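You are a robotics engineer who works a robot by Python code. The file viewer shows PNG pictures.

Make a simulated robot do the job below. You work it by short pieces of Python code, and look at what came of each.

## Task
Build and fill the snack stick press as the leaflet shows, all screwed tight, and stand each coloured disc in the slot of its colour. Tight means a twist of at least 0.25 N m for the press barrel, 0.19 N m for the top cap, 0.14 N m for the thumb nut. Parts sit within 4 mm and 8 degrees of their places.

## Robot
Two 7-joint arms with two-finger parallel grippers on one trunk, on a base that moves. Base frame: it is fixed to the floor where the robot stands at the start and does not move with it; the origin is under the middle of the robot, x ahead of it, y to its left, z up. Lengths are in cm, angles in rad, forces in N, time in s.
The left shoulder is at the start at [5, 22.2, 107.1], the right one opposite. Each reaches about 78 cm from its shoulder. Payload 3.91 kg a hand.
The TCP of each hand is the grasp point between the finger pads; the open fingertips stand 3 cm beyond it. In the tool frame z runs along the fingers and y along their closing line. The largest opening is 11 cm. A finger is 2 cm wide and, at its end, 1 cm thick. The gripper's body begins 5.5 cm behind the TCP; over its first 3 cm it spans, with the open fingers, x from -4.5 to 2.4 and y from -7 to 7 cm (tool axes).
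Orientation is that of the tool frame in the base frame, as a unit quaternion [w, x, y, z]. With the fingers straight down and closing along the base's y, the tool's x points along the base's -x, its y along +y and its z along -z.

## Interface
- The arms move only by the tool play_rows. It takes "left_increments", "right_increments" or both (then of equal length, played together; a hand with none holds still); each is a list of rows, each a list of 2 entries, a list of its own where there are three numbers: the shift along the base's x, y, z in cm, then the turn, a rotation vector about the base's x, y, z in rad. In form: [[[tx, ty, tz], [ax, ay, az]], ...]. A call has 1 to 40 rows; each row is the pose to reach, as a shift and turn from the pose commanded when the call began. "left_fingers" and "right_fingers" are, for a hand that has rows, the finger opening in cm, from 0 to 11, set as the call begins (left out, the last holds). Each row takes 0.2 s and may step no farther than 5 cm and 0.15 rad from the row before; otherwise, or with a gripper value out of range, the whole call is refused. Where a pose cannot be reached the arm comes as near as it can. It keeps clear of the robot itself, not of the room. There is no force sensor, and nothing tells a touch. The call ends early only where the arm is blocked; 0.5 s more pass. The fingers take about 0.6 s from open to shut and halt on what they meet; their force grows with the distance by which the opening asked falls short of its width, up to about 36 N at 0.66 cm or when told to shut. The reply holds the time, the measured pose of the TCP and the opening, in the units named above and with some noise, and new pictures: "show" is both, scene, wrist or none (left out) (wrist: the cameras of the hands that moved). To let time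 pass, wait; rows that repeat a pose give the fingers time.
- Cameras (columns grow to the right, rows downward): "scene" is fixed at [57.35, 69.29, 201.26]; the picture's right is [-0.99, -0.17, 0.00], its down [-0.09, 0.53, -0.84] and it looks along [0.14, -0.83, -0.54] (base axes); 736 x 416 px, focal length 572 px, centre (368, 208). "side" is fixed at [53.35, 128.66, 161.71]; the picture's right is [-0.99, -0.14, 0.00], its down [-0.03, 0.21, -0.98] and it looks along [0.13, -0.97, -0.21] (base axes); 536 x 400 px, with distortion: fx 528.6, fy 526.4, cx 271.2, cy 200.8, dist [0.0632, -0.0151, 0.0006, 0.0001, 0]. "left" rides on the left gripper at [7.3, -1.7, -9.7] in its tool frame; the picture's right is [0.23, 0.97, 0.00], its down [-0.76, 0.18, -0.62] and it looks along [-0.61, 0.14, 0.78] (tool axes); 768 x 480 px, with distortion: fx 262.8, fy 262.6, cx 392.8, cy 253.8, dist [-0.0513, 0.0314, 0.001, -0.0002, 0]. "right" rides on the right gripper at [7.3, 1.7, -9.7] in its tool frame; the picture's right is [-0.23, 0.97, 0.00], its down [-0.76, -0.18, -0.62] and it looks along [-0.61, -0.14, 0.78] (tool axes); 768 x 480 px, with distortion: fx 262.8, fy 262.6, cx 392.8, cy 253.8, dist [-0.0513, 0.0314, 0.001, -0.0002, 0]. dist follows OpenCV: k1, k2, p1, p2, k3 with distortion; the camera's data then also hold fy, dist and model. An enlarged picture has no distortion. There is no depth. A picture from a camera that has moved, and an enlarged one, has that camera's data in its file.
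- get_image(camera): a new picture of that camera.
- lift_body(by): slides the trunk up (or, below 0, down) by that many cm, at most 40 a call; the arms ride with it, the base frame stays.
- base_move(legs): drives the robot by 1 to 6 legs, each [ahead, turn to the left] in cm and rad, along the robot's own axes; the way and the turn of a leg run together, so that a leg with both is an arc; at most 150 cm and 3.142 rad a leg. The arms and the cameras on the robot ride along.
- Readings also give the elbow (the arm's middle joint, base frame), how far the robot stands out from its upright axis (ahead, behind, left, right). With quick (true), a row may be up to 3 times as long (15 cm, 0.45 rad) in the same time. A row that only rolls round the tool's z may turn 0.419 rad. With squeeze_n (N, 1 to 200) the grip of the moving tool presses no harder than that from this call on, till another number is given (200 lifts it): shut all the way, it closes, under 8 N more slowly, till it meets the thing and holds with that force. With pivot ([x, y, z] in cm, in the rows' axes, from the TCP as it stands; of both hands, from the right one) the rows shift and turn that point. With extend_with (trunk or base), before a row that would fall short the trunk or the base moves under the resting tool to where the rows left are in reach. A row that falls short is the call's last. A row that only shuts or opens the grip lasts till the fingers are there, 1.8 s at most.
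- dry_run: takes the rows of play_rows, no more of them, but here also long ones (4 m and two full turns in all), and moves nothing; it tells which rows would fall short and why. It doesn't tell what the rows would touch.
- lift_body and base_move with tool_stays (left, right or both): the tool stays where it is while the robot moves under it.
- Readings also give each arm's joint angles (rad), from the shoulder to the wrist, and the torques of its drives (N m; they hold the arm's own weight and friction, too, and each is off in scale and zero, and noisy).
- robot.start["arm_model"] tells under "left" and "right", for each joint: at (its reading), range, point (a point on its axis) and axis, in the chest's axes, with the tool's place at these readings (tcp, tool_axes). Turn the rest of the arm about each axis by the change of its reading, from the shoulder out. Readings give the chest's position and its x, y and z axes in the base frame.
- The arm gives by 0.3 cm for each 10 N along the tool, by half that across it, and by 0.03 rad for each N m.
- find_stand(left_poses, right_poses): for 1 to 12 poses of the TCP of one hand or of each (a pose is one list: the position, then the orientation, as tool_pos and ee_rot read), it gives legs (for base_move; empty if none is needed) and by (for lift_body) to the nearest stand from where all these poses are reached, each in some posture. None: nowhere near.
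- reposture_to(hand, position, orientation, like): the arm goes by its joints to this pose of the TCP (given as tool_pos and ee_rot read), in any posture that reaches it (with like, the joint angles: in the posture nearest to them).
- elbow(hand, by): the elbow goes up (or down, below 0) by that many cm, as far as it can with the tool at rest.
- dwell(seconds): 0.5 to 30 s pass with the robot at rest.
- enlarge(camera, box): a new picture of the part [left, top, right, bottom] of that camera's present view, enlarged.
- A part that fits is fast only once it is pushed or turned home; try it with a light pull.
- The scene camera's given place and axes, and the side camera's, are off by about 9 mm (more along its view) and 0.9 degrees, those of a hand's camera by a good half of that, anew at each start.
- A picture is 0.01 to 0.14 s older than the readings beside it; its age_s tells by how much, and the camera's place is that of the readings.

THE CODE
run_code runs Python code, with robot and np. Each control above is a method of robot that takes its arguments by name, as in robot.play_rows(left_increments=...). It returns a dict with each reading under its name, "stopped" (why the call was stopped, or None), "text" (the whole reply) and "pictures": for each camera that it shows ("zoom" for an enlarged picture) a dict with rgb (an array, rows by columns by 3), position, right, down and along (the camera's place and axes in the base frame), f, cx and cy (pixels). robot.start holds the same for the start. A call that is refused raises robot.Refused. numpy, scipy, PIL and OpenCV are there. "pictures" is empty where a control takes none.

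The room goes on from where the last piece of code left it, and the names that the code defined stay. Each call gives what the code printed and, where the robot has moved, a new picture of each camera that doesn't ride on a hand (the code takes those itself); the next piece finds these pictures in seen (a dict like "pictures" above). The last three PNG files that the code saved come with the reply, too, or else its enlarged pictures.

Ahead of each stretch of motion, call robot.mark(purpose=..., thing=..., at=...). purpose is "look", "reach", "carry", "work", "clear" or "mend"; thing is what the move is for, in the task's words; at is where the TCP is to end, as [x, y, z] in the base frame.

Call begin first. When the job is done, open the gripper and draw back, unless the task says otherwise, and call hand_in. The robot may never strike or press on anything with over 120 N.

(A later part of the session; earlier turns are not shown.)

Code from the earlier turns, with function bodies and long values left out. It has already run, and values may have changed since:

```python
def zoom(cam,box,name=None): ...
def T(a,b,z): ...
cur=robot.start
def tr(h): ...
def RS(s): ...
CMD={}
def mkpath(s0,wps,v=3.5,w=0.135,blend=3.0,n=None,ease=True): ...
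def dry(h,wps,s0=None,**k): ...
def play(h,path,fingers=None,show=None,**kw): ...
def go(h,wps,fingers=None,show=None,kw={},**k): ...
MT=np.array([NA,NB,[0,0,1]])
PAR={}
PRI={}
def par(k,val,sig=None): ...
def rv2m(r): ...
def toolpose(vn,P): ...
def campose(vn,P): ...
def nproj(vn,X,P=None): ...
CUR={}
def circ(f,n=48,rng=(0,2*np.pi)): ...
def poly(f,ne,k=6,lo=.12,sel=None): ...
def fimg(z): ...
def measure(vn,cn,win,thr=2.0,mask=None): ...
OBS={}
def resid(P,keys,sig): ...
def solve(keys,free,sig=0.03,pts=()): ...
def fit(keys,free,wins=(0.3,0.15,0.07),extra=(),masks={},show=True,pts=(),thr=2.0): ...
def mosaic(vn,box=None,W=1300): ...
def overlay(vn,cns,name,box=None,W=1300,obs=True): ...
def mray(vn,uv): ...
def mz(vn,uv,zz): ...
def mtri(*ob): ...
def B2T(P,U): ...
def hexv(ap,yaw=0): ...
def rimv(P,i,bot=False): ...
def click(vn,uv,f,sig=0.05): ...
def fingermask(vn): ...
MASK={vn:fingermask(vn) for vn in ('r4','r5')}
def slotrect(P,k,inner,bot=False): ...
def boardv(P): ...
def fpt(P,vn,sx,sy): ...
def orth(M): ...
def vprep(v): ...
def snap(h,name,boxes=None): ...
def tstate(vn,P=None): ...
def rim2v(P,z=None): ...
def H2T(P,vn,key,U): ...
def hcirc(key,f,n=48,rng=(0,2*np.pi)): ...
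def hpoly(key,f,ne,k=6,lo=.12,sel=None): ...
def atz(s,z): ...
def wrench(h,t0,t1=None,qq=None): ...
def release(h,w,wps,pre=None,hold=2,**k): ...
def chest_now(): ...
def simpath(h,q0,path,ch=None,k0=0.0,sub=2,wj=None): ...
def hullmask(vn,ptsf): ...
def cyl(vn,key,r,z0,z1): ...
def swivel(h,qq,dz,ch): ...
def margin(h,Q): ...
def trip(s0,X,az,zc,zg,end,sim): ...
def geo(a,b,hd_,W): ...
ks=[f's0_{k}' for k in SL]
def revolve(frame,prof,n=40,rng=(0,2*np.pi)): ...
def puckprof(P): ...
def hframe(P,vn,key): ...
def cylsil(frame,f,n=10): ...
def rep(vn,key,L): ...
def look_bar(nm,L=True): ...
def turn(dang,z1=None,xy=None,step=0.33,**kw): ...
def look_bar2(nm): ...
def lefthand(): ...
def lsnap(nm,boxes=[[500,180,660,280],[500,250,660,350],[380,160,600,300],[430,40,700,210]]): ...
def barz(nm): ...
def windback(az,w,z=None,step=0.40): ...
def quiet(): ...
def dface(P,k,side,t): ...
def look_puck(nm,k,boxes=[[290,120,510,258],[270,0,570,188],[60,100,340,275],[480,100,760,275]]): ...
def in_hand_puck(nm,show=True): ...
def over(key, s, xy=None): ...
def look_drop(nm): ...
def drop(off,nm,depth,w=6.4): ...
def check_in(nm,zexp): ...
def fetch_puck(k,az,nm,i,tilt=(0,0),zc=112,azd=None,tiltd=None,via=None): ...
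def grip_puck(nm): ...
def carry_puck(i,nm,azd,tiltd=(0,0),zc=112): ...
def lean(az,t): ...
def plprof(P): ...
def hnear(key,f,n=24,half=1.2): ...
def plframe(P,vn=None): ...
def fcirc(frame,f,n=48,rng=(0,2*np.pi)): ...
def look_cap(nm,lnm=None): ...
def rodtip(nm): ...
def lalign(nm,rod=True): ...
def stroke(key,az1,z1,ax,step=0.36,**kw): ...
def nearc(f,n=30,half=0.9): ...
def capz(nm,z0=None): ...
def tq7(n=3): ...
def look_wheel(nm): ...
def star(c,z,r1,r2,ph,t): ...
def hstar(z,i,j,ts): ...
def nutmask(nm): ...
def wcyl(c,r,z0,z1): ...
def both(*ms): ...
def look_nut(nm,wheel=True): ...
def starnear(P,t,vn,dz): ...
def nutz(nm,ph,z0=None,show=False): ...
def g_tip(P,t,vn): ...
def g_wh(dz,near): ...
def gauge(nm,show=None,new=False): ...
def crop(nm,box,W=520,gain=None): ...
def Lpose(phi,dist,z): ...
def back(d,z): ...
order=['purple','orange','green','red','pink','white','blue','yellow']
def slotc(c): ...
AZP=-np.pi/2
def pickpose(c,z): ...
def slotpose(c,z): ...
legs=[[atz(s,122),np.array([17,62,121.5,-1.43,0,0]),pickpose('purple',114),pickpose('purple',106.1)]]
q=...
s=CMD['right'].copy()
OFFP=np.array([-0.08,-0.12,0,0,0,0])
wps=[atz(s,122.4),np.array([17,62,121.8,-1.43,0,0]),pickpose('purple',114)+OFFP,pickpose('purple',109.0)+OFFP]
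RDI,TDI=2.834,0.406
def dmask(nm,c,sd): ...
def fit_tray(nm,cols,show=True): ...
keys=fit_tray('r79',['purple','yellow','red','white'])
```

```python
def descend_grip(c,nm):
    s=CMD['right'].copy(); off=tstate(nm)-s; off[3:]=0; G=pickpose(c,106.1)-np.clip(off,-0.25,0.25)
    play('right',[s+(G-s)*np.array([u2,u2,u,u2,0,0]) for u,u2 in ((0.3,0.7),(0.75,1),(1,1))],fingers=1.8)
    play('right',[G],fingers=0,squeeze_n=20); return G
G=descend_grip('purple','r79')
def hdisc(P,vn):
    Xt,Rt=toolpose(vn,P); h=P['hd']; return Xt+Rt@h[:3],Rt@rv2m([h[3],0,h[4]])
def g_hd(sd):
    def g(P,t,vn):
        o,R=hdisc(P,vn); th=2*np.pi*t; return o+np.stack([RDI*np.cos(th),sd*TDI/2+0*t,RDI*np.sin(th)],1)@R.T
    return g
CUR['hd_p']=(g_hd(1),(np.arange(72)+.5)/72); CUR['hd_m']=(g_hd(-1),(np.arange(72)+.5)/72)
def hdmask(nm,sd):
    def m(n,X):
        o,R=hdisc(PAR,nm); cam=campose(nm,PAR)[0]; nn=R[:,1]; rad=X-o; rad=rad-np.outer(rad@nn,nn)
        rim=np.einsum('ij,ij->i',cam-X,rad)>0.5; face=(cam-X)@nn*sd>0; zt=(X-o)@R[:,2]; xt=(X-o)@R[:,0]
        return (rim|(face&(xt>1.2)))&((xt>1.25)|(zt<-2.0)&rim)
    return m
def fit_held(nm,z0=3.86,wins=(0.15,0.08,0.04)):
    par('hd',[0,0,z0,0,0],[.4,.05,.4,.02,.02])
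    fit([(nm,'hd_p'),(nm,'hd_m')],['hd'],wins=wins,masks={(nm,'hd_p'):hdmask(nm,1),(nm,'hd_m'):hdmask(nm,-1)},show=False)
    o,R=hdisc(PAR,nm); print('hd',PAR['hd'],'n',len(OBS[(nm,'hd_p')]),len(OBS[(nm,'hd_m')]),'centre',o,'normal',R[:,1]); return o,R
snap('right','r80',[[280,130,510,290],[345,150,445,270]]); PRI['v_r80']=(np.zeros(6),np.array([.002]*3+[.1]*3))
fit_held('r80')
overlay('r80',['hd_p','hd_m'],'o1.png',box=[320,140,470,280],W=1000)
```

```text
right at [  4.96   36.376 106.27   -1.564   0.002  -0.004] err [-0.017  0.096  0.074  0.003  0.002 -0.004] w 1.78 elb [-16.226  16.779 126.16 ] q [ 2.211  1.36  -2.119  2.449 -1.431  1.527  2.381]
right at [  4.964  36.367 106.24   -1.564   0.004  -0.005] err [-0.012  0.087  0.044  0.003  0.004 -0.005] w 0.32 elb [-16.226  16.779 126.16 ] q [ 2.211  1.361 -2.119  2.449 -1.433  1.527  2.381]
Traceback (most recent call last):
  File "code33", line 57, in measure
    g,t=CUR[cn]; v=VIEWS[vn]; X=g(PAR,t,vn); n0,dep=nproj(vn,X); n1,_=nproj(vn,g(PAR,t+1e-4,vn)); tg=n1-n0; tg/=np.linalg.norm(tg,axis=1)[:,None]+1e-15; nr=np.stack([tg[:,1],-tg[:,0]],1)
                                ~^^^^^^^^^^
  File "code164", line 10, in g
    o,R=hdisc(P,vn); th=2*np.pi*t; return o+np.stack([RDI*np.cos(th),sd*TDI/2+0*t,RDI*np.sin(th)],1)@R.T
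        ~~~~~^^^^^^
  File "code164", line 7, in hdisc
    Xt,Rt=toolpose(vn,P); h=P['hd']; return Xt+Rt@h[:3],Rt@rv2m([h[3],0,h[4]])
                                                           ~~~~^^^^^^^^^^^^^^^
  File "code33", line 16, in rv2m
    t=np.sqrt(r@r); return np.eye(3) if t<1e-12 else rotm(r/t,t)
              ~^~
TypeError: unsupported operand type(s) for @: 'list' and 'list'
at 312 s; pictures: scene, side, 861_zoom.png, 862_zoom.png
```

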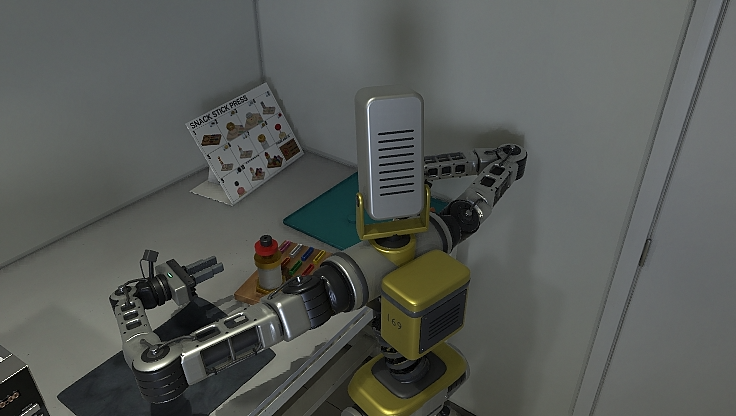

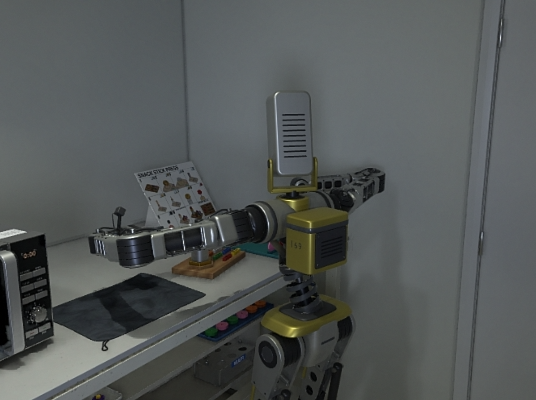

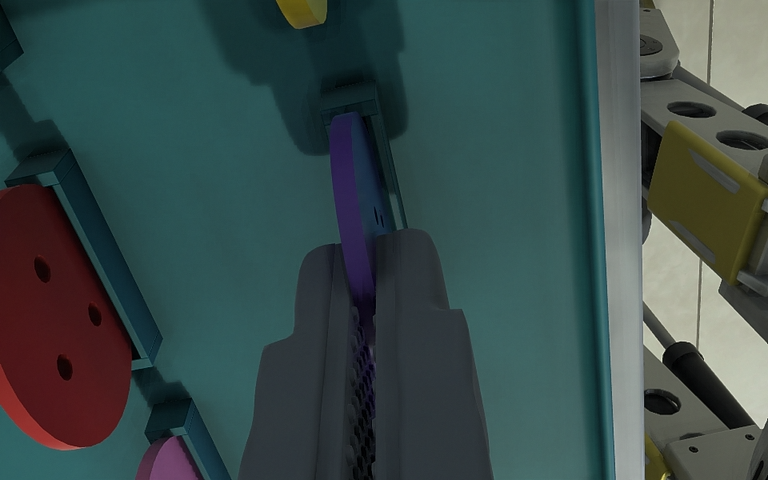

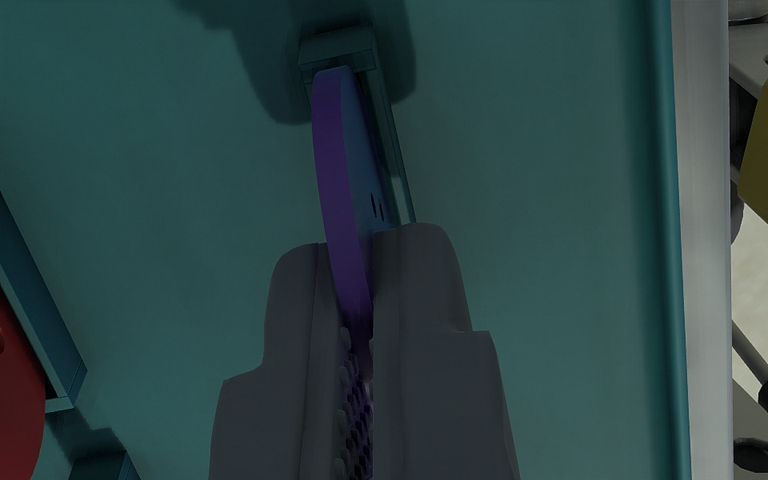

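```python
def hdisc(P,vn):
    Xt,Rt=toolpose(vn,P); h=P['hd']; return Xt+Rt@h[:3],Rt@rv2m(np.array([h[3],0,h[4]]))
fit_tray('r80',['red','yellow'])
o,R=fit_held('r80'); print(tstate('r80'))
overlay('r80',['hd_p','hd_m'],'o1.png',box=[320,140,470,280],W=800)
robot.mark(purpose='carry',thing='purple disc',at=T(*slotpose('purple',108.0)[:3]).tolist())
OFFS=np.array([-0.06,-0.08,0,0,0,0])
go('right',[atz(G,113.2),slotpose('purple',113.2)+OFFS,slotpose('purple',109.8)+OFFS],blend=2.5)
snap('right','r81',[[280,110,510,270],[345,130,445,260],[200,20,600,270]]); PRI['v_r81']=(np.zeros(6),np.array([.002]*3+[.1]*3))
fit_held('r81')
overlay('r81',['hd_p','hd_m']+ks+['s1_purple'],'o2.png',box=[250,40,600,300],W=1200)
```

```text
median resid 0.0034 n 21
  v_r80 [-0.     -0.     -0.0002 -0.0152 -0.0507  0.0091] +- [0.002 0.002 0.002 0.031 0.042 0.044]
hd [-0.011 -0.001  3.934 -0.004 -0.004] n 31 26 centre [  4.923  36.316 102.266] normal [-1.    -0.01   0.003]
[  4.919  36.327 106.2    -1.564   0.001  -0.006]
right at [ 28.923  66.503 109.8    -1.347   0.006  -0.001] err [ 0.01   0.089  0.    -0.001  0.006 -0.001] w 0.32 elb [ 11.514  43.653 132.55 ] q [ 1.95  -0.066 -1.868  1.244 -1.11   1.41   2.33 ]
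hd [-0.001  0.001  3.924 -0.006 -0.002] n 31 24 centre [ 28.779  66.487 105.775] normal [-0.974 -0.225  0.004]
at 315 s; pictures: scene, side, o1.png, o2.png
```

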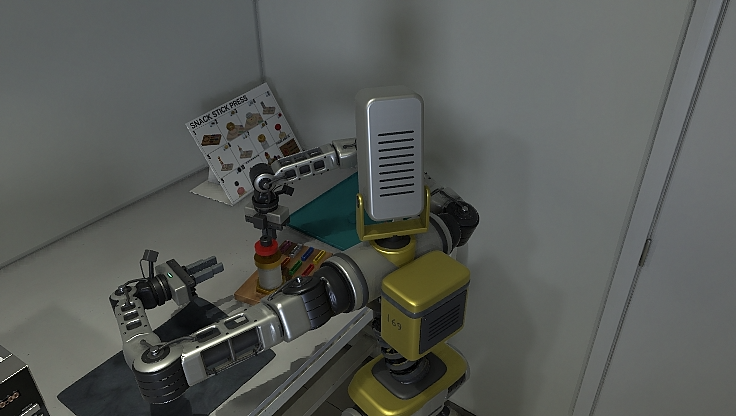

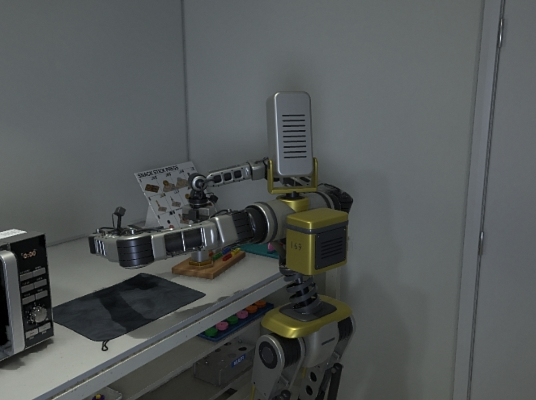

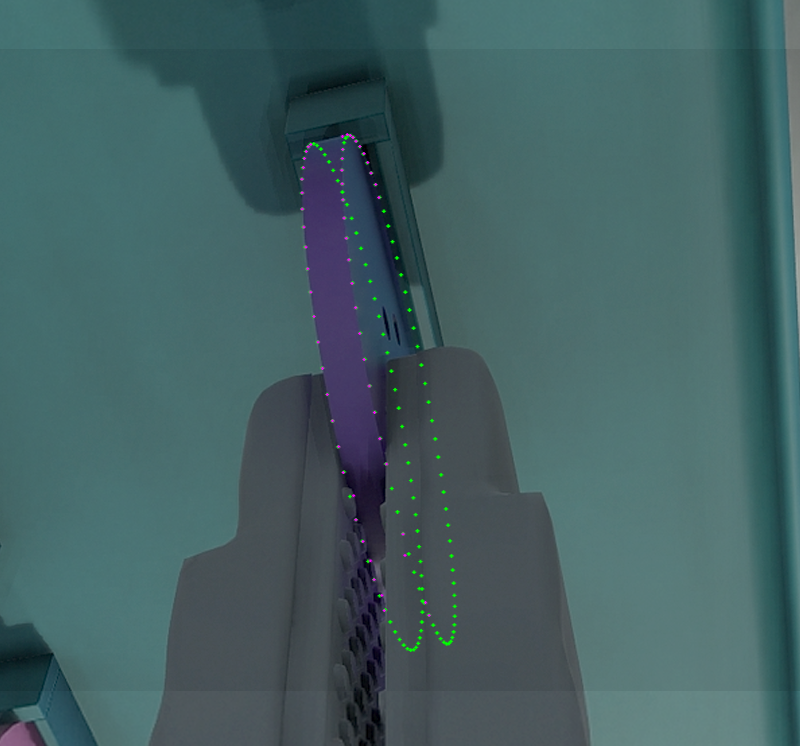

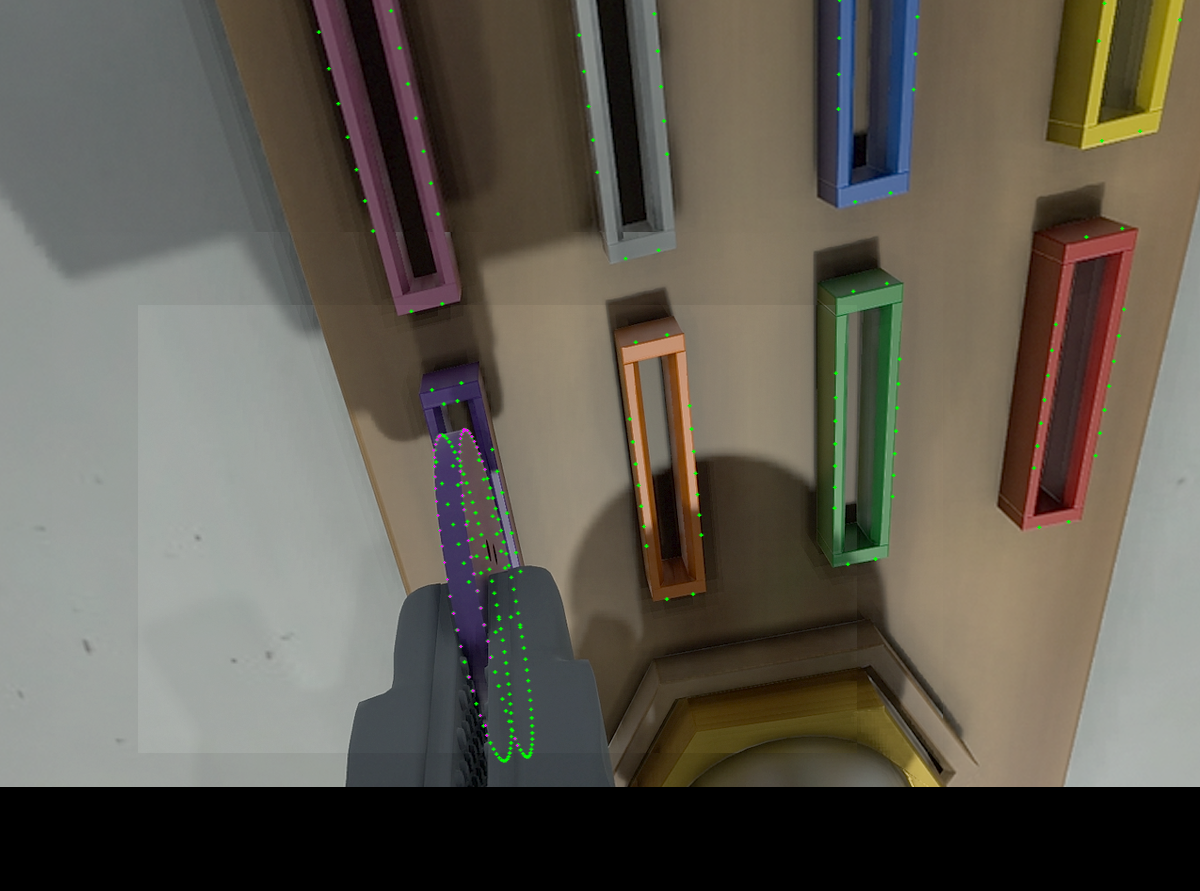

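```python
def heldhull(nm):
    o,R=hdisc(PAR,nm); th=np.linspace(0,2*np.pi,40)
    return hullmask(nm,np.vstack([o+np.stack([(RDI+.1)*np.cos(th),y+0*th,(RDI+.1)*np.sin(th)],1)@R.T for y in (-.28,.28)]))
placed=[]
def placedhull(nm,c):
    p=slotc(c); y=PAR['base'][2]; u=np.array([np.cos(y),np.sin(y),0]); v=np.array([-np.sin(y),np.cos(y),0]); th=np.linspace(0,2*np.pi,40)
    cen=np.r_[p[:2],PAR['base'][3]+RDI]
    return hullmask(nm,np.vstack([cen+(RDI+.2)*(np.cos(th)[:,None]*v+np.sin(th)[:,None]*np.array([0,0,1]))+s*u for s in (-.4,.4)]))
def fit_slots(nm,held=True,free=None,show=False):
    m=both(*([heldhull(nm)] if held else [MASK[nm]]),*[placedhull(nm,c) for c in placed])
    keys=[(nm,'s0_'+c) for c in order]
    fit(keys,free or ['v_'+nm],wins=(0.14,0.08),masks={nm:m},show=False)
    keys+=[(nm,'s1_'+c) for c in order]
    fit(keys,free or ['v_'+nm],wins=(0.06,0.04),masks={nm:m},show=show); return keys
def disc_off(nm,c):
    o,R=hdisc(PAR,nm); bot=o+R[:,2]*RDI; y=PAR['base'][2]; u=np.array([np.cos(y),np.sin(y),0]); v=np.array([-np.sin(y),np.cos(y),0]); p=slotc(c)
    n=R[:,1]*np.sign(R[:,1]@u)
    r=np.array([(bot-p)@u,(o-p)@v,o[2]-RDI-PAR['base'][3],np.arcsin(n@v),n[2]])
    print(c,'off u %.3f v %.3f  bottom over base %.3f  yaw %.4f lean %.4f'%tuple(r),'| tcp-cmd',np.round(tstate(nm)-CMD['right'],3)); return r
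keys=fit_slots('r81',show=True); disc_off('r81','purple')
overlay('r81',[k[1] for k in keys],'o2.png',box=[330,100,480,240],W=1200)
```

```text
median resid 0.0126 n 190
  v_r81 [ 0.0003  0.      0.0018  0.0182 -0.0413  0.0537] +- [0.002 0.002 0.001 0.016 0.018 0.027]
purple off u -0.192 v -0.007  bottom over base 1.654  yaw 0.0040 lean -0.0038 | tcp-cmd [-0.129  0.047 -0.047  0.002  0.004 -0.004]
at 315 s; pictures: o2.png
```

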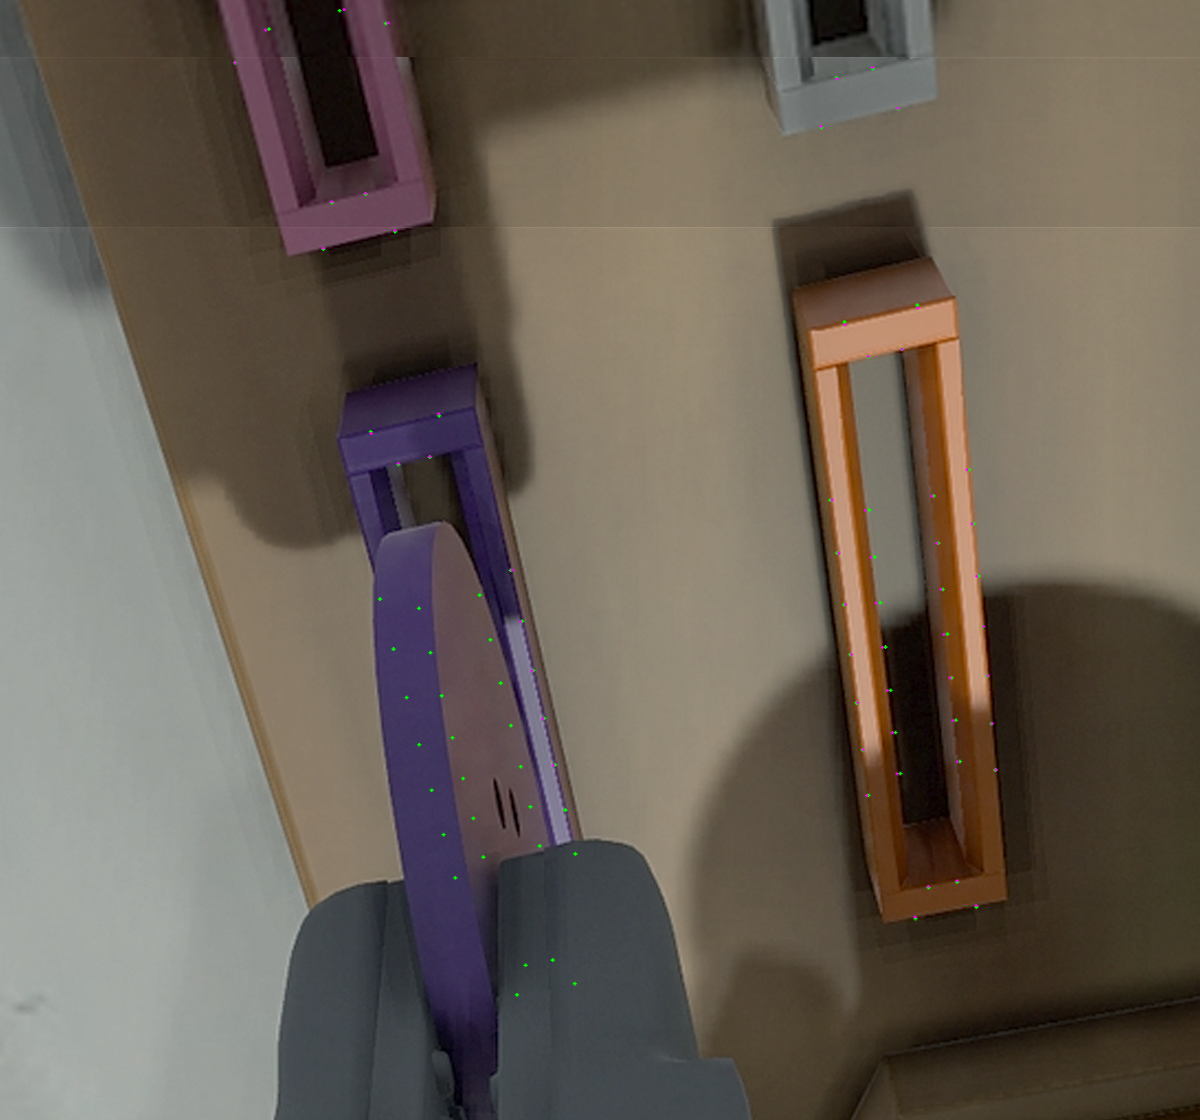

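```python
def insert(c,r):
    y=PAR['base'][2]; u=np.array([np.cos(y),np.sin(y)]); v=np.array([-np.sin(y),np.cos(y)])
    s=CMD['right'].copy(); e=s.copy(); e[:2]-=r[0]*u+r[1]*v; e[3]-=np.clip(r[3],-.02,.02); e[2]-=r[2]+0.08
    P=[]
    for f in (0.15,0.5,0.85,1.0):
        x=e.copy(); x[2]=s[2]+(e[2]-s[2])*f; P.append(x)
    play('right',P)
def look_disc(nm,c,show=None):
    snap('right',nm,[[280,110,510,270],[345,130,445,260],[160,20,630,270]]); PRI['v_'+nm]=(np.zeros(6),np.array([.002]*3+[.1]*3))
    fit_held(nm,z0=PAR['hd'][2]); keys=fit_slots(nm); r=disc_off(nm,c)
    if show: overlay(nm,['hd_p','hd_m']+ks,show,box=[230,60,560,290],W=900)
    return r
r=disc_off('r81','purple'); insert('purple',r)
r=look_disc('r82','purple','o1.png')
```

```text
purple off u -0.192 v -0.007  bottom over base 1.654  yaw 0.0040 lean -0.0038 | tcp-cmd [-0.129  0.047 -0.047  0.002  0.004 -0.004]
right at [ 29.289  66.575 108.15   -1.347   0.006  -0.001] err [ 0.191  0.11   0.084  0.003  0.006 -0.001] w 0.32 elb [ 11.832  43.846 131.57 ] q [ 1.92  -0.073 -1.885  1.241 -1.127  1.382  2.33 ]
hd [-0.014  0.003  3.956 -0.008 -0.004] n 31 27 centre [ 29.184  66.606 104.165] normal [-0.974 -0.226  0.006]
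purple off u 0.208 v -0.001  bottom over base -0.030  yaw 0.0046 lean -0.0052 | tcp-cmd [ 0.084  0.074  0.034  0.005  0.003 -0.002]
at 316 s; pictures: scene, side, o1.png
```

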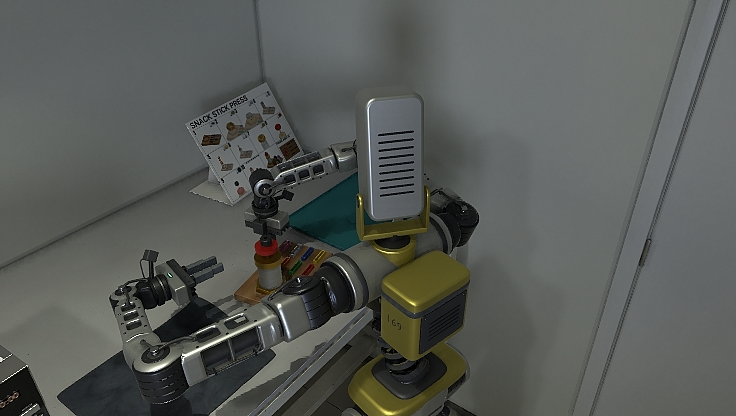

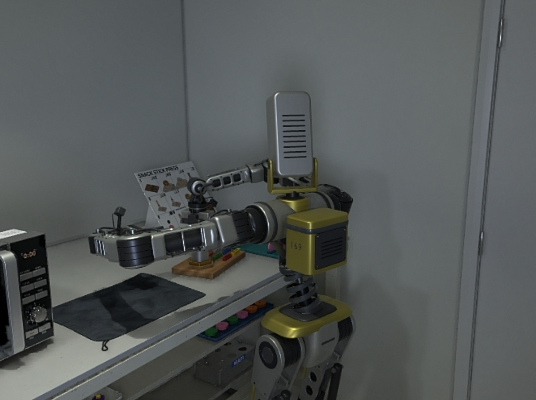

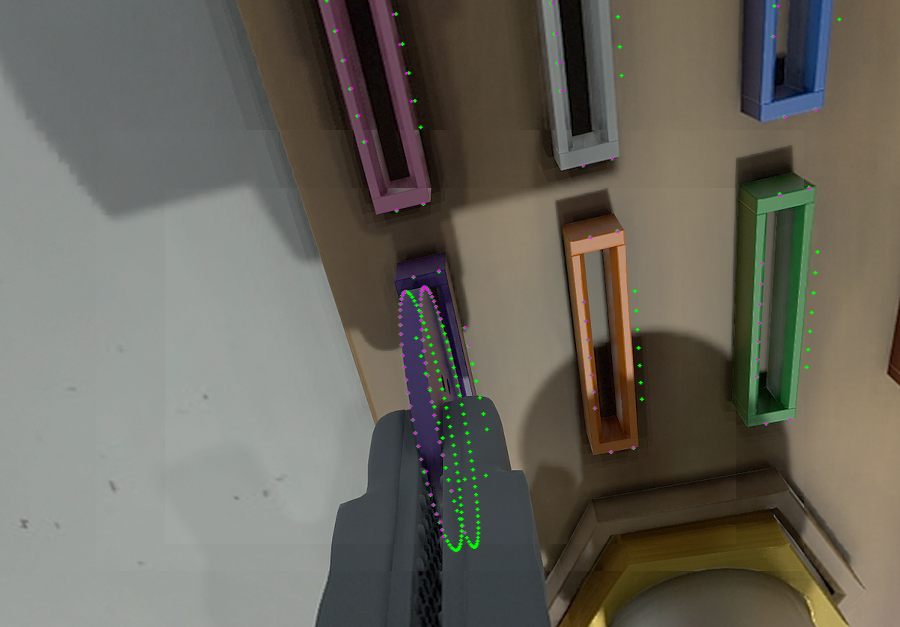

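```python
def inliers(keys):
    n=0
    for vn,cn in keys:
        ob=OBS[(vn,cn)]
        if len(ob)==0: continue
        p,dep=nproj(vn,CUR[cn][0](PAR,ob[:,0],vn)); r=np.einsum('ij,ij->i',p-ob[:,1:3],ob[:,3:5])*dep; n+=np.exp(-0.5*(r/0.02)**2).sum()
    return n
def fit_slots(nm,held=True,show=False):
    y=PAR['base'][2]; u=np.array([np.cos(y),np.sin(y),0]); v=np.array([-np.sin(y),np.cos(y),0]); keys=[(nm,'s0_'+c) for c in order]; res=[]
    for du,dv in ((0,0),(-.15,0),(.15,0),(0,-.15),(0,.15)):
        PAR['v_'+nm]=np.r_[0,0,0,du*u+dv*v]
        m=both(*([heldhull(nm)] if held else [MASK[nm]]),*[placedhull(nm,c) for c in placed])
        fit(keys,['v_'+nm],wins=(0.1,0.07,0.04),masks={nm:m},show=False); res.append((inliers(keys),PAR['v_'+nm].copy()))
    best=max(res,key=lambda x:x[0]); PAR['v_'+nm]=best[1]
    m=both(*([heldhull(nm)] if held else [MASK[nm]]),*[placedhull(nm,c) for c in placed])
    fit(keys,['v_'+nm],wins=(0.04,),masks={nm:m},show=False)
    print('  slot fit',[int(r[0]) for r in res],np.round(PAR['v_'+nm],3)); return keys
import time; t0=time.time()
fit_slots('r81'); fit_held('r81'); disc_off('r81','purple')
fit_slots('r82'); fit_held('r82'); r=disc_off('r82','purple'); print(time.time()-t0)
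overlay('r82',['hd_p','hd_m']+ks,'o1.png',box=[230,60,560,290],W=900)
snap('left','l57',[[230,170,350,260]]); overlay('l57',[],'o2.png',box=[230,160,350,260],W=800)
```

```text
slot fit [93, 72, 56, 93, 81] [ 0.     0.     0.001  0.028 -0.044  0.051]
hd [-0.001  0.001  3.924 -0.006 -0.002] n 31 24 centre [ 28.806  66.443 105.825] normal [-0.974 -0.226  0.004]
purple off u -0.185 v -0.013  bottom over base 1.651  yaw 0.0034 lean -0.0041 | tcp-cmd [-0.305 -0.006  1.684  0.005  0.003 -0.004]
  slot fit [56, 97, 34, 57, 49] [ 0.     0.     0.001 -0.127 -0.09  -0.01 ]
hd [-0.009  0.004  3.939 -0.008 -0.004] n 32 26 centre [ 29.054  66.512 104.172] normal [-0.974 -0.227  0.006]
purple off u 0.067 v -0.001  bottom over base -0.002  yaw 0.0042 lean -0.0060 | tcp-cmd [-0.047  0.049  0.045  0.004  0.002 -0.002]
4.247616529464722
at 316 s; pictures: o1.png, o2.png
```

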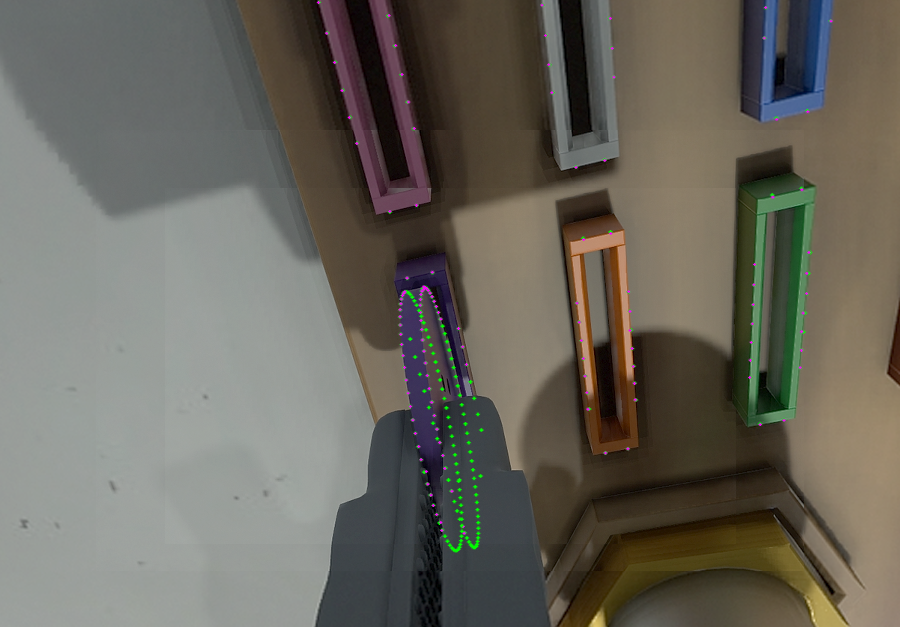

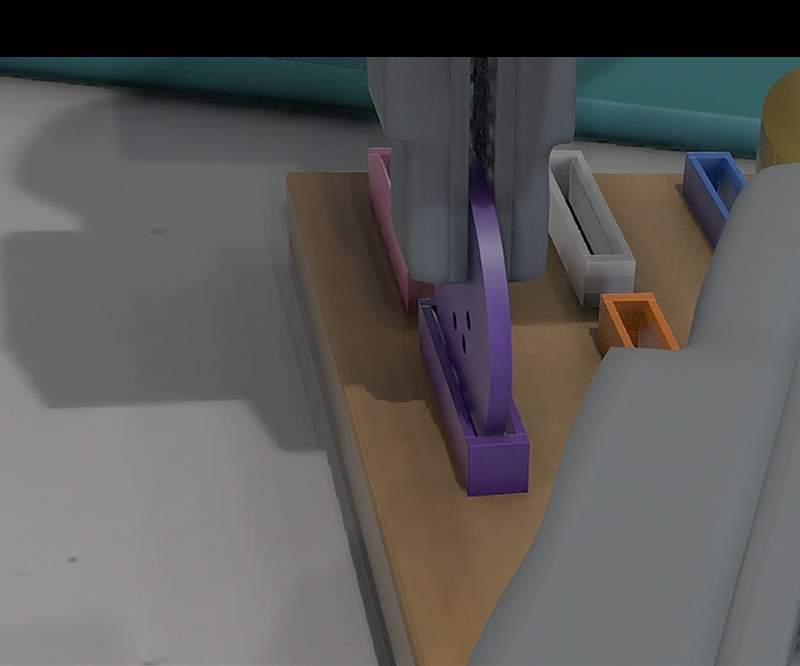

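```python
OFFP=np.array([0.02,-0.05,0.02,0,0,0]); OFFS=np.array([0.06,-0.04,0,0,0,0]); NV=[83]
def nv(): NV[0]+=1; return 'r%d'%NV[0]
def fetch(prev,c):
    s=CMD['right'].copy(); s[2]+=0.05; G=pickpose(c,106.1)+OFFP
    robot.mark(purpose='clear',thing=prev+' disc',at=T(*atz(s,111.6)[:3]).tolist())
    robot.mark(purpose='reach',thing=c+' disc',at=T(*G[:3]).tolist())
    play('right',[s]*2+list(mkpath(s,[atz(s,112.4),atz(G,111.3),G],blend=2.0)),fingers=1.8)
    placed.append(prev)
    r=play('right',[G],fingers=0,squeeze_n=20)
    if not 0.2<cur['right_gripper_width']<0.5: print('BAD GRIP'); return None
    S=slotpose(c,109.8)+OFFS
    robot.mark(purpose='carry',thing=c+' disc',at=T(*slotpose(c,108.1)[:3]).tolist())
    wps=route(c,G,S)
    go('right',wps,blend=2.0)
    nm=nv(); PAR['hd'][2]=3.9
    return look_disc(nm,c,'o1.png')
def route(c,G,S):
    y=PAR['base'][2]; v=np.array([-np.sin(y),np.cos(y)])
    A=atz(S,112.6); A[:2]-=v*2.5
    return [atz(G,113.4),A,atz(S,111.6),S]
# check the held disc's clearance from the discs in the tray and in the slots on each route
def clearance(c,others_tray,others_slot):
    G=pickpose(c,106.1)+OFFP; S=slotpose(c,109.8)+OFFS; P=mkpath(G,route(c,G,S),blend=2.0,n=120); th=np.linspace(0,2*np.pi,48); best=(99,None)
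    y=PAR['base'][2]; obs={}
    for k in others_tray: d=PAR['d_'+k]; obs['tray '+k]=np.vstack([np.c_[d[0]+0*th,d[1]+rr*np.cos(th),102.24+rr*np.sin(th)] for rr in (RDI,1.9,0.9)])
    for k in others_slot: p=slotc(k); obs['slot '+k]=np.vstack([np.c_[p[0]-np.sin(y)*rr*np.cos(th),p[1]+np.cos(y)*rr*np.cos(th),104.17+rr*np.sin(th)] for rr in (RDI,1.9,0.9)])
    from scipy.spatial.distance import cdist
    for s in P:
        Rt=MT@RS(s).as_matrix(); X=s[:3]+np.c_[RDI*np.cos(th),0*th,3.9+RDI*np.sin(th)]@Rt.T
        for k,O in obs.items():
            d=cdist(X,O).min()
            if d<best[0]: best=(round(d,2),k,np.round(s[:3],1))
    return best
for i,c in enumerate(order[1:],1): print(c,clearance(c,order[i+1:],order[:i]))
```

```text
orange (np.float64(1.38), 'tray red', array([ 12.2,  35.6, 113.1]))
green (np.float64(1.89), 'tray white', array([ 12. ,  21.3, 106.4]))
red (np.float64(1.82), 'tray white', array([ 12. ,  36.3, 106.3]))
pink (np.float64(1.41), 'slot purple', array([ 30.5,  59.8, 109.8]))
white (np.float64(1.41), 'slot orange', array([ 26.8,  59. , 109.8]))
blue (np.float64(1.41), 'slot green', array([ 23.2,  58.1, 109.8]))
yellow (np.float64(1.41), 'slot red', array([ 19.5,  57.3, 109.8]))
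at 316 s; pictures: none, as the robot has not moved
```

```python
r=fetch('purple','orange')
zoom('scene',[245,222,335,292],'o2.png')
```

```text
right at [  5.013  21.314 106.22   -1.567   0.003   0.001] err [0.001 0.065 0.1   0.005 0.003 0.001] w 1.79 elb [-23.382  17.421 121.12 ] q [ 2.192  1.658 -2.051  2.084 -1.546  1.716  1.777]
right at [  4.995  21.35  106.23   -1.567   0.003   0.001] err [-0.017  0.101  0.11   0.005  0.003  0.001] w 0.28 elb [-23.22   17.055 120.94 ] q [ 2.192  1.66  -2.051  2.086 -1.548  1.717  1.778]
right at [ 25.35   65.753 109.76   -1.349   0.     -0.004] err [ 0.014  0.144 -0.04  -0.003  0.    -0.004] w 0.27 elb [ 10.653  41.578 133.65 ] q [ 1.988  0.014 -1.854  1.443 -1.115  1.375  2.438]
hd [-0.018 -0.019  3.874  0.009 -0.007] n 29 26 centre [ 25.306  65.747 106.038] normal [-0.973 -0.228 -0.011]
  slot fit [50, 77, 91, 47, 46] [ 0.    -0.     0.001  0.066  0.025 -0.081]
orange off u 0.155 v 0.098  bottom over base 1.784  yaw 0.0063 lean 0.0116 | tcp-cmd [ 0.01   0.15   0.031 -0.001  0.003 -0.002]
at 326 s; pictures: scene, side, o1.png, o2.png
```

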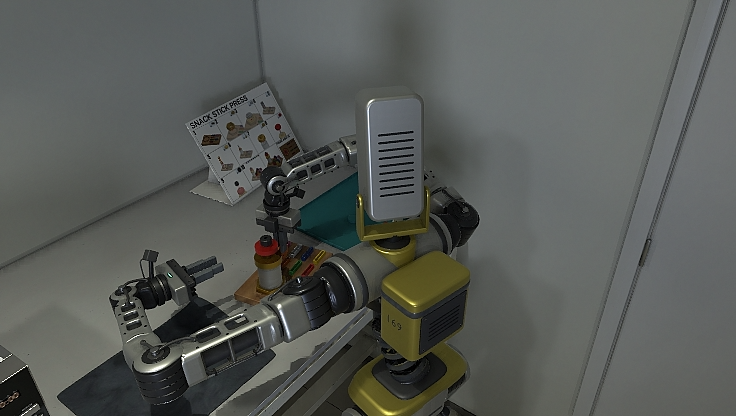

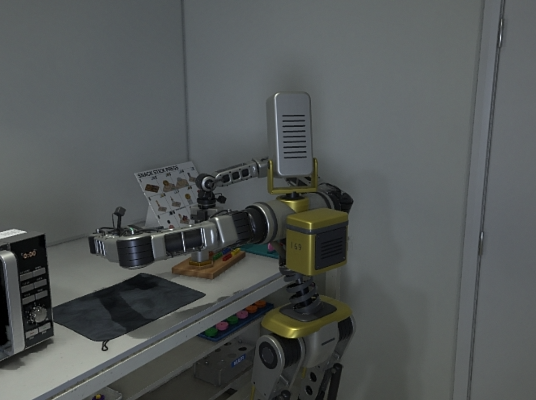

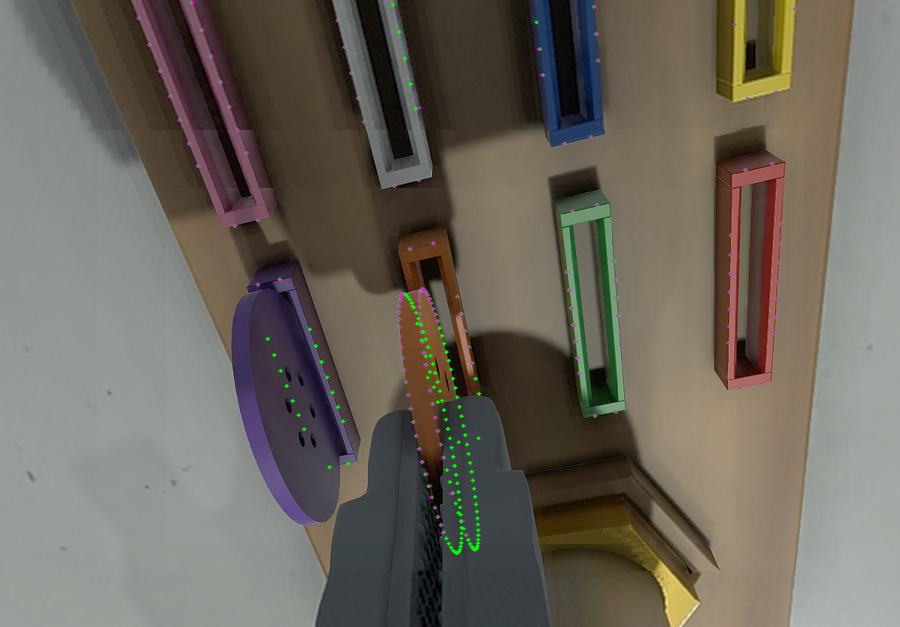

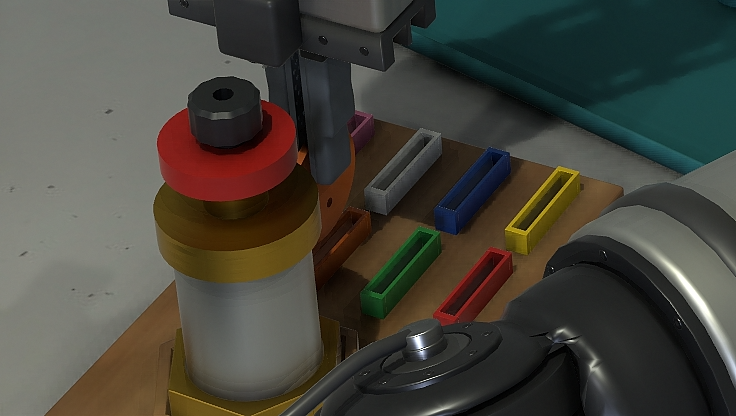

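```python
def fit_held(nm,z0=3.9,wins=(0.15,0.08,0.04)):
    par('hd',[0,0,z0,-0.003,-0.002],[.4,.02,.4,.004,.004])
    fit([(nm,'hd_p'),(nm,'hd_m')],['hd'],wins=wins,masks={(nm,'hd_p'):hdmask(nm,1),(nm,'hd_m'):hdmask(nm,-1)},show=False)
    o,R=hdisc(PAR,nm); print('hd',PAR['hd'],'n',len(OBS[(nm,'hd_p')]),len(OBS[(nm,'hd_m')])); return o,R
fit_held('r84'); r=disc_off('r84','orange'); r[0]*=0.85
insert('orange',r)
r=look_disc(nv(),'orange','o1.png')
```

```text
hd [ 0.023 -0.004  3.852 -0.002 -0.003] n 31 26
orange off u 0.108 v 0.057  bottom over base 1.806  yaw 0.0018 lean 0.0006 | tcp-cmd [ 0.01   0.15   0.031 -0.001  0.003 -0.002]
right at [ 25.359  65.601 108.07   -1.347   0.001  -0.003] err [ 0.1    0.068  0.156  0.001  0.001 -0.003] w 0.27 elb [ 10.707  41.381 132.82 ] q [ 1.963  0.019 -1.876  1.466 -1.141  1.34   2.452]
hd [ 0.023 -0.002  3.825 -0.002 -0.002] n 29 25
  slot fit [100, 72, 55, 100, 86] [-0.     0.     0.     0.014 -0.066  0.015]
orange off u -0.045 v -0.132  bottom over base 0.091  yaw 0.0009 lean 0.0003 | tcp-cmd [-0.017  0.008  0.175  0.     0.003 -0.002]
at 327 s; pictures: scene, side, o1.png
```

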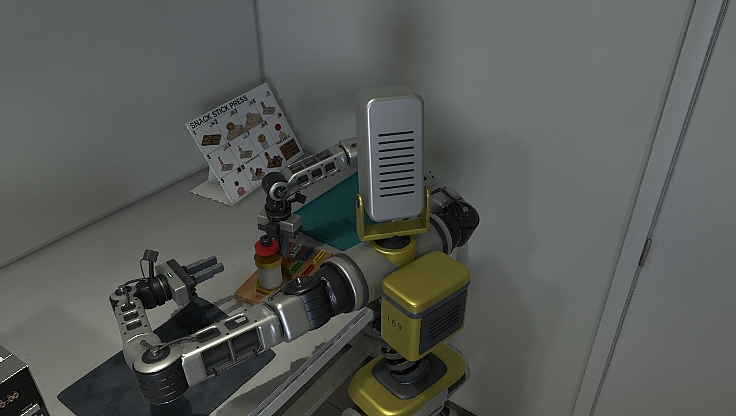

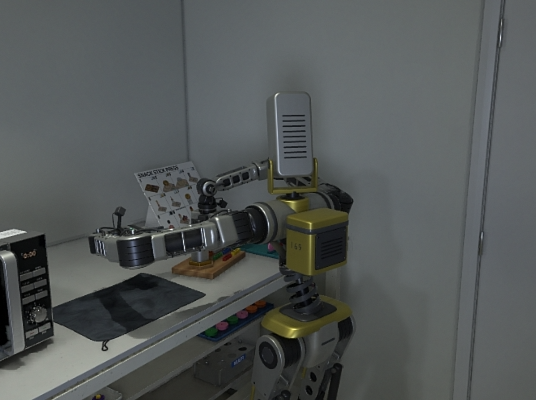

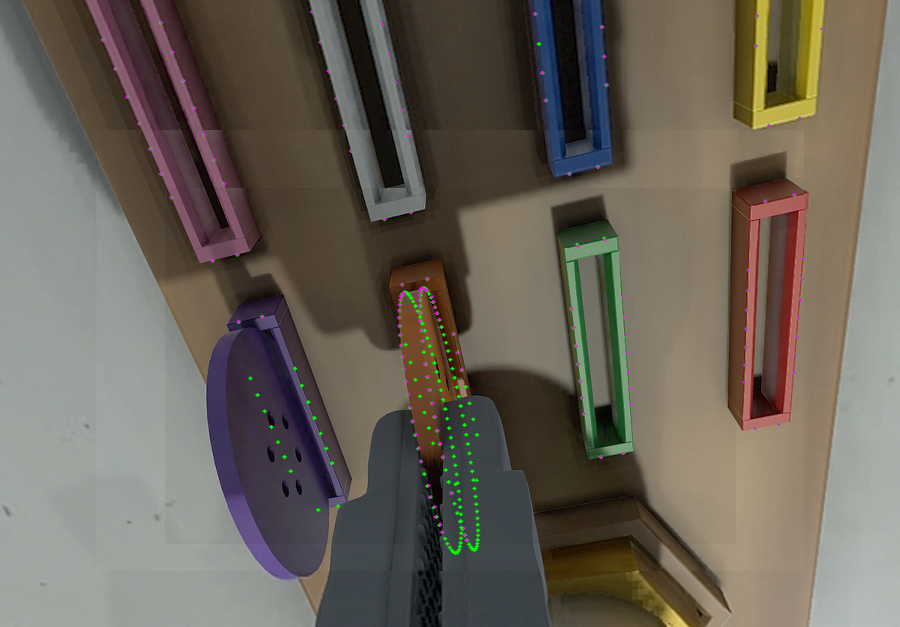

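```python
OFFS=np.array([0.02,-0.08,-0.1,0,0,0])
r=fetch('orange','green')
zoom('scene',[245,222,335,292],'o2.png')
```

```text
right at [ 12.298  21.329 106.2    -1.567   0.001  -0.003] err [ 0.308  0.068  0.08   0.001  0.001 -0.003] w 1.8 elb [-16.467  16.434 125.25 ] q [ 2.162  1.377 -2.124  1.876 -1.464  1.566  1.803]
right at [ 12.142  21.329 106.44   -1.567   0.001  -0.003] err [ 0.151  0.068  0.32   0.001  0.001 -0.003] w 0.29 elb [-16.472  16.801 125.44 ] q [ 2.162  1.375 -2.122  1.874 -1.463  1.567  1.803]
right at [ 21.688  64.757 109.76   -1.347   0.001  -0.003] err [ 0.088  0.033  0.06  -0.001  0.001 -0.003] w 0.33 elb [  9.537  39.385 135.04 ] q [ 2.04   0.091 -1.861  1.646 -1.108  1.323  2.543]
hd [-0.002  0.002  3.955 -0.004 -0.002] n 30 26
  slot fit [77, 50, 48, 61, 70] [-0.    -0.     0.001 -0.065 -0.008  0.086]
green off u -0.077 v 0.003  bottom over base 1.596  yaw -0.0013 lean -0.0048 | tcp-cmd [-0.079  0.074  0.025 -0.003 -0.    -0.002]
at 337 s; pictures: scene, side, o1.png, o2.png
```

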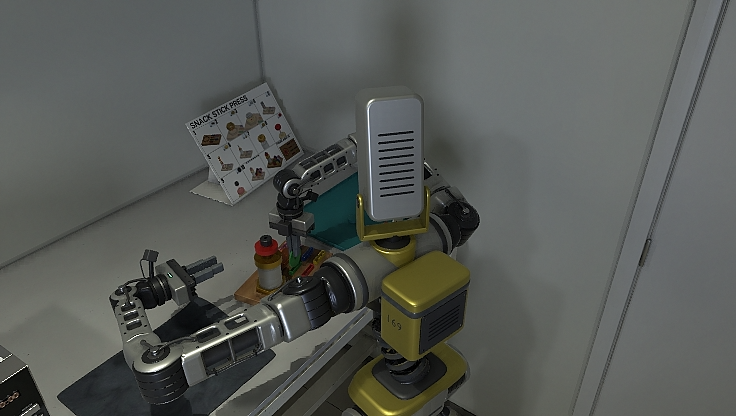

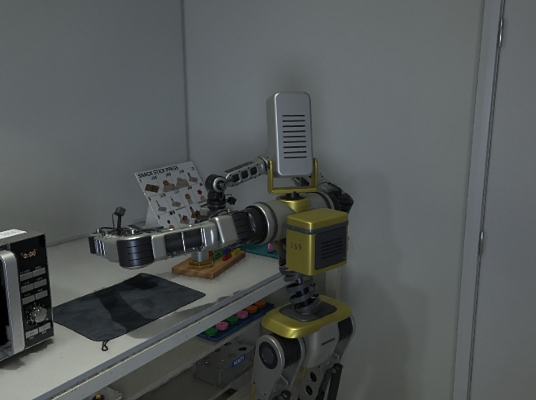

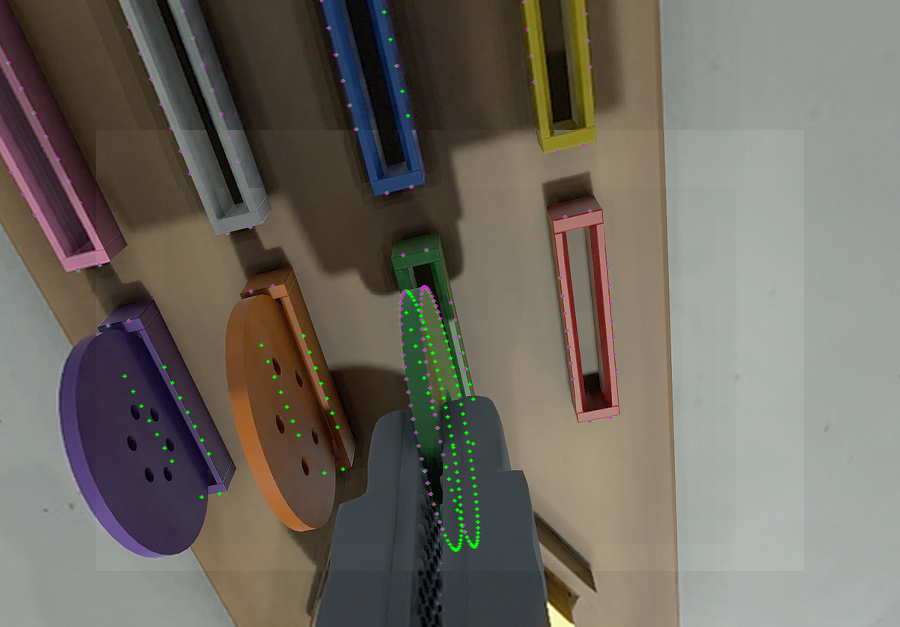

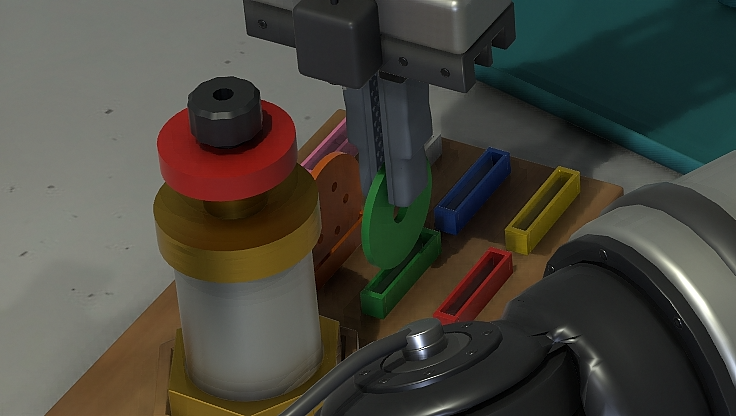

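```python
def place(c,r,show='o3.png'):
    r=r.copy(); r[0]*=0.85; r[1]*=0.85; insert(c,r)
    r2=look_disc(nv(),c,show); ok=abs(r2[2])<0.2 and abs(r2[0])<0.15 and abs(r2[1])<0.25; print(c,'seated' if ok else 'NOT SEATED'); return ok
if place('green',r):
    r=fetch('green','red')
zoom('scene',[245,222,335,292],'o2.png')
```

```text
right at [ 21.612  64.753 108.14   -1.347   0.004  -0.002] err [-0.052  0.017  0.116 -0.003  0.004 -0.002] w 0.33 elb [ 10.056  39.444 134.15 ] q [ 2.014  0.086 -1.883  1.649 -1.134  1.293  2.548]
hd [-0.007  0.001  3.961 -0.004 -0.002] n 32 26
  slot fit [54, 82, 40, 42, 52] [ 0.     0.     0.001 -0.113  0.018 -0.017]
green off u 0.085 v -0.074  bottom over base 0.027  yaw -0.0010 lean -0.0036 | tcp-cmd [ 0.022  0.026  0.138 -0.004  0.001 -0.004]
green seated
right at [ 12.169  36.387 106.27   -1.569   0.      0.   ] err [0.199 0.108 0.15  0.    0.    0.   ] w 1.8 elb [ -9.904  18.359 129.27 ] q [ 2.149  1.121 -2.112  2.194 -1.382  1.422  2.33 ]
right at [ 12.178  36.414 106.27   -1.569   0.      0.   ] err [0.208 0.135 0.15  0.    0.    0.   ] w 0.29 elb [ -9.904  18.359 129.27 ] q [ 2.149  1.121 -2.112  2.196 -1.382  1.422  2.332]
right at [ 17.968  63.989 109.82   -1.342   0.002  -0.001] err [ 0.064  0.111  0.12   0.004  0.002 -0.001] w 0.29 elb [  8.25  37.98 136.59] q [ 2.094  0.148 -1.868  1.817 -1.098  1.271  2.627]
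hd [ 0.014  0.001  3.938 -0.004 -0.002] n 31 27
  slot fit [64, 52, 61, 65, 49] [-0.    -0.     0.001  0.102 -0.042 -0.063]
red off u -0.006 v -0.061  bottom over base 1.675  yaw 0.0058 lean -0.0044 | tcp-cmd [-0.002  0.042  0.087  0.004 -0.    -0.001]
at 346 s; pictures: scene, side, o3.png, o1.png, o2.png
```

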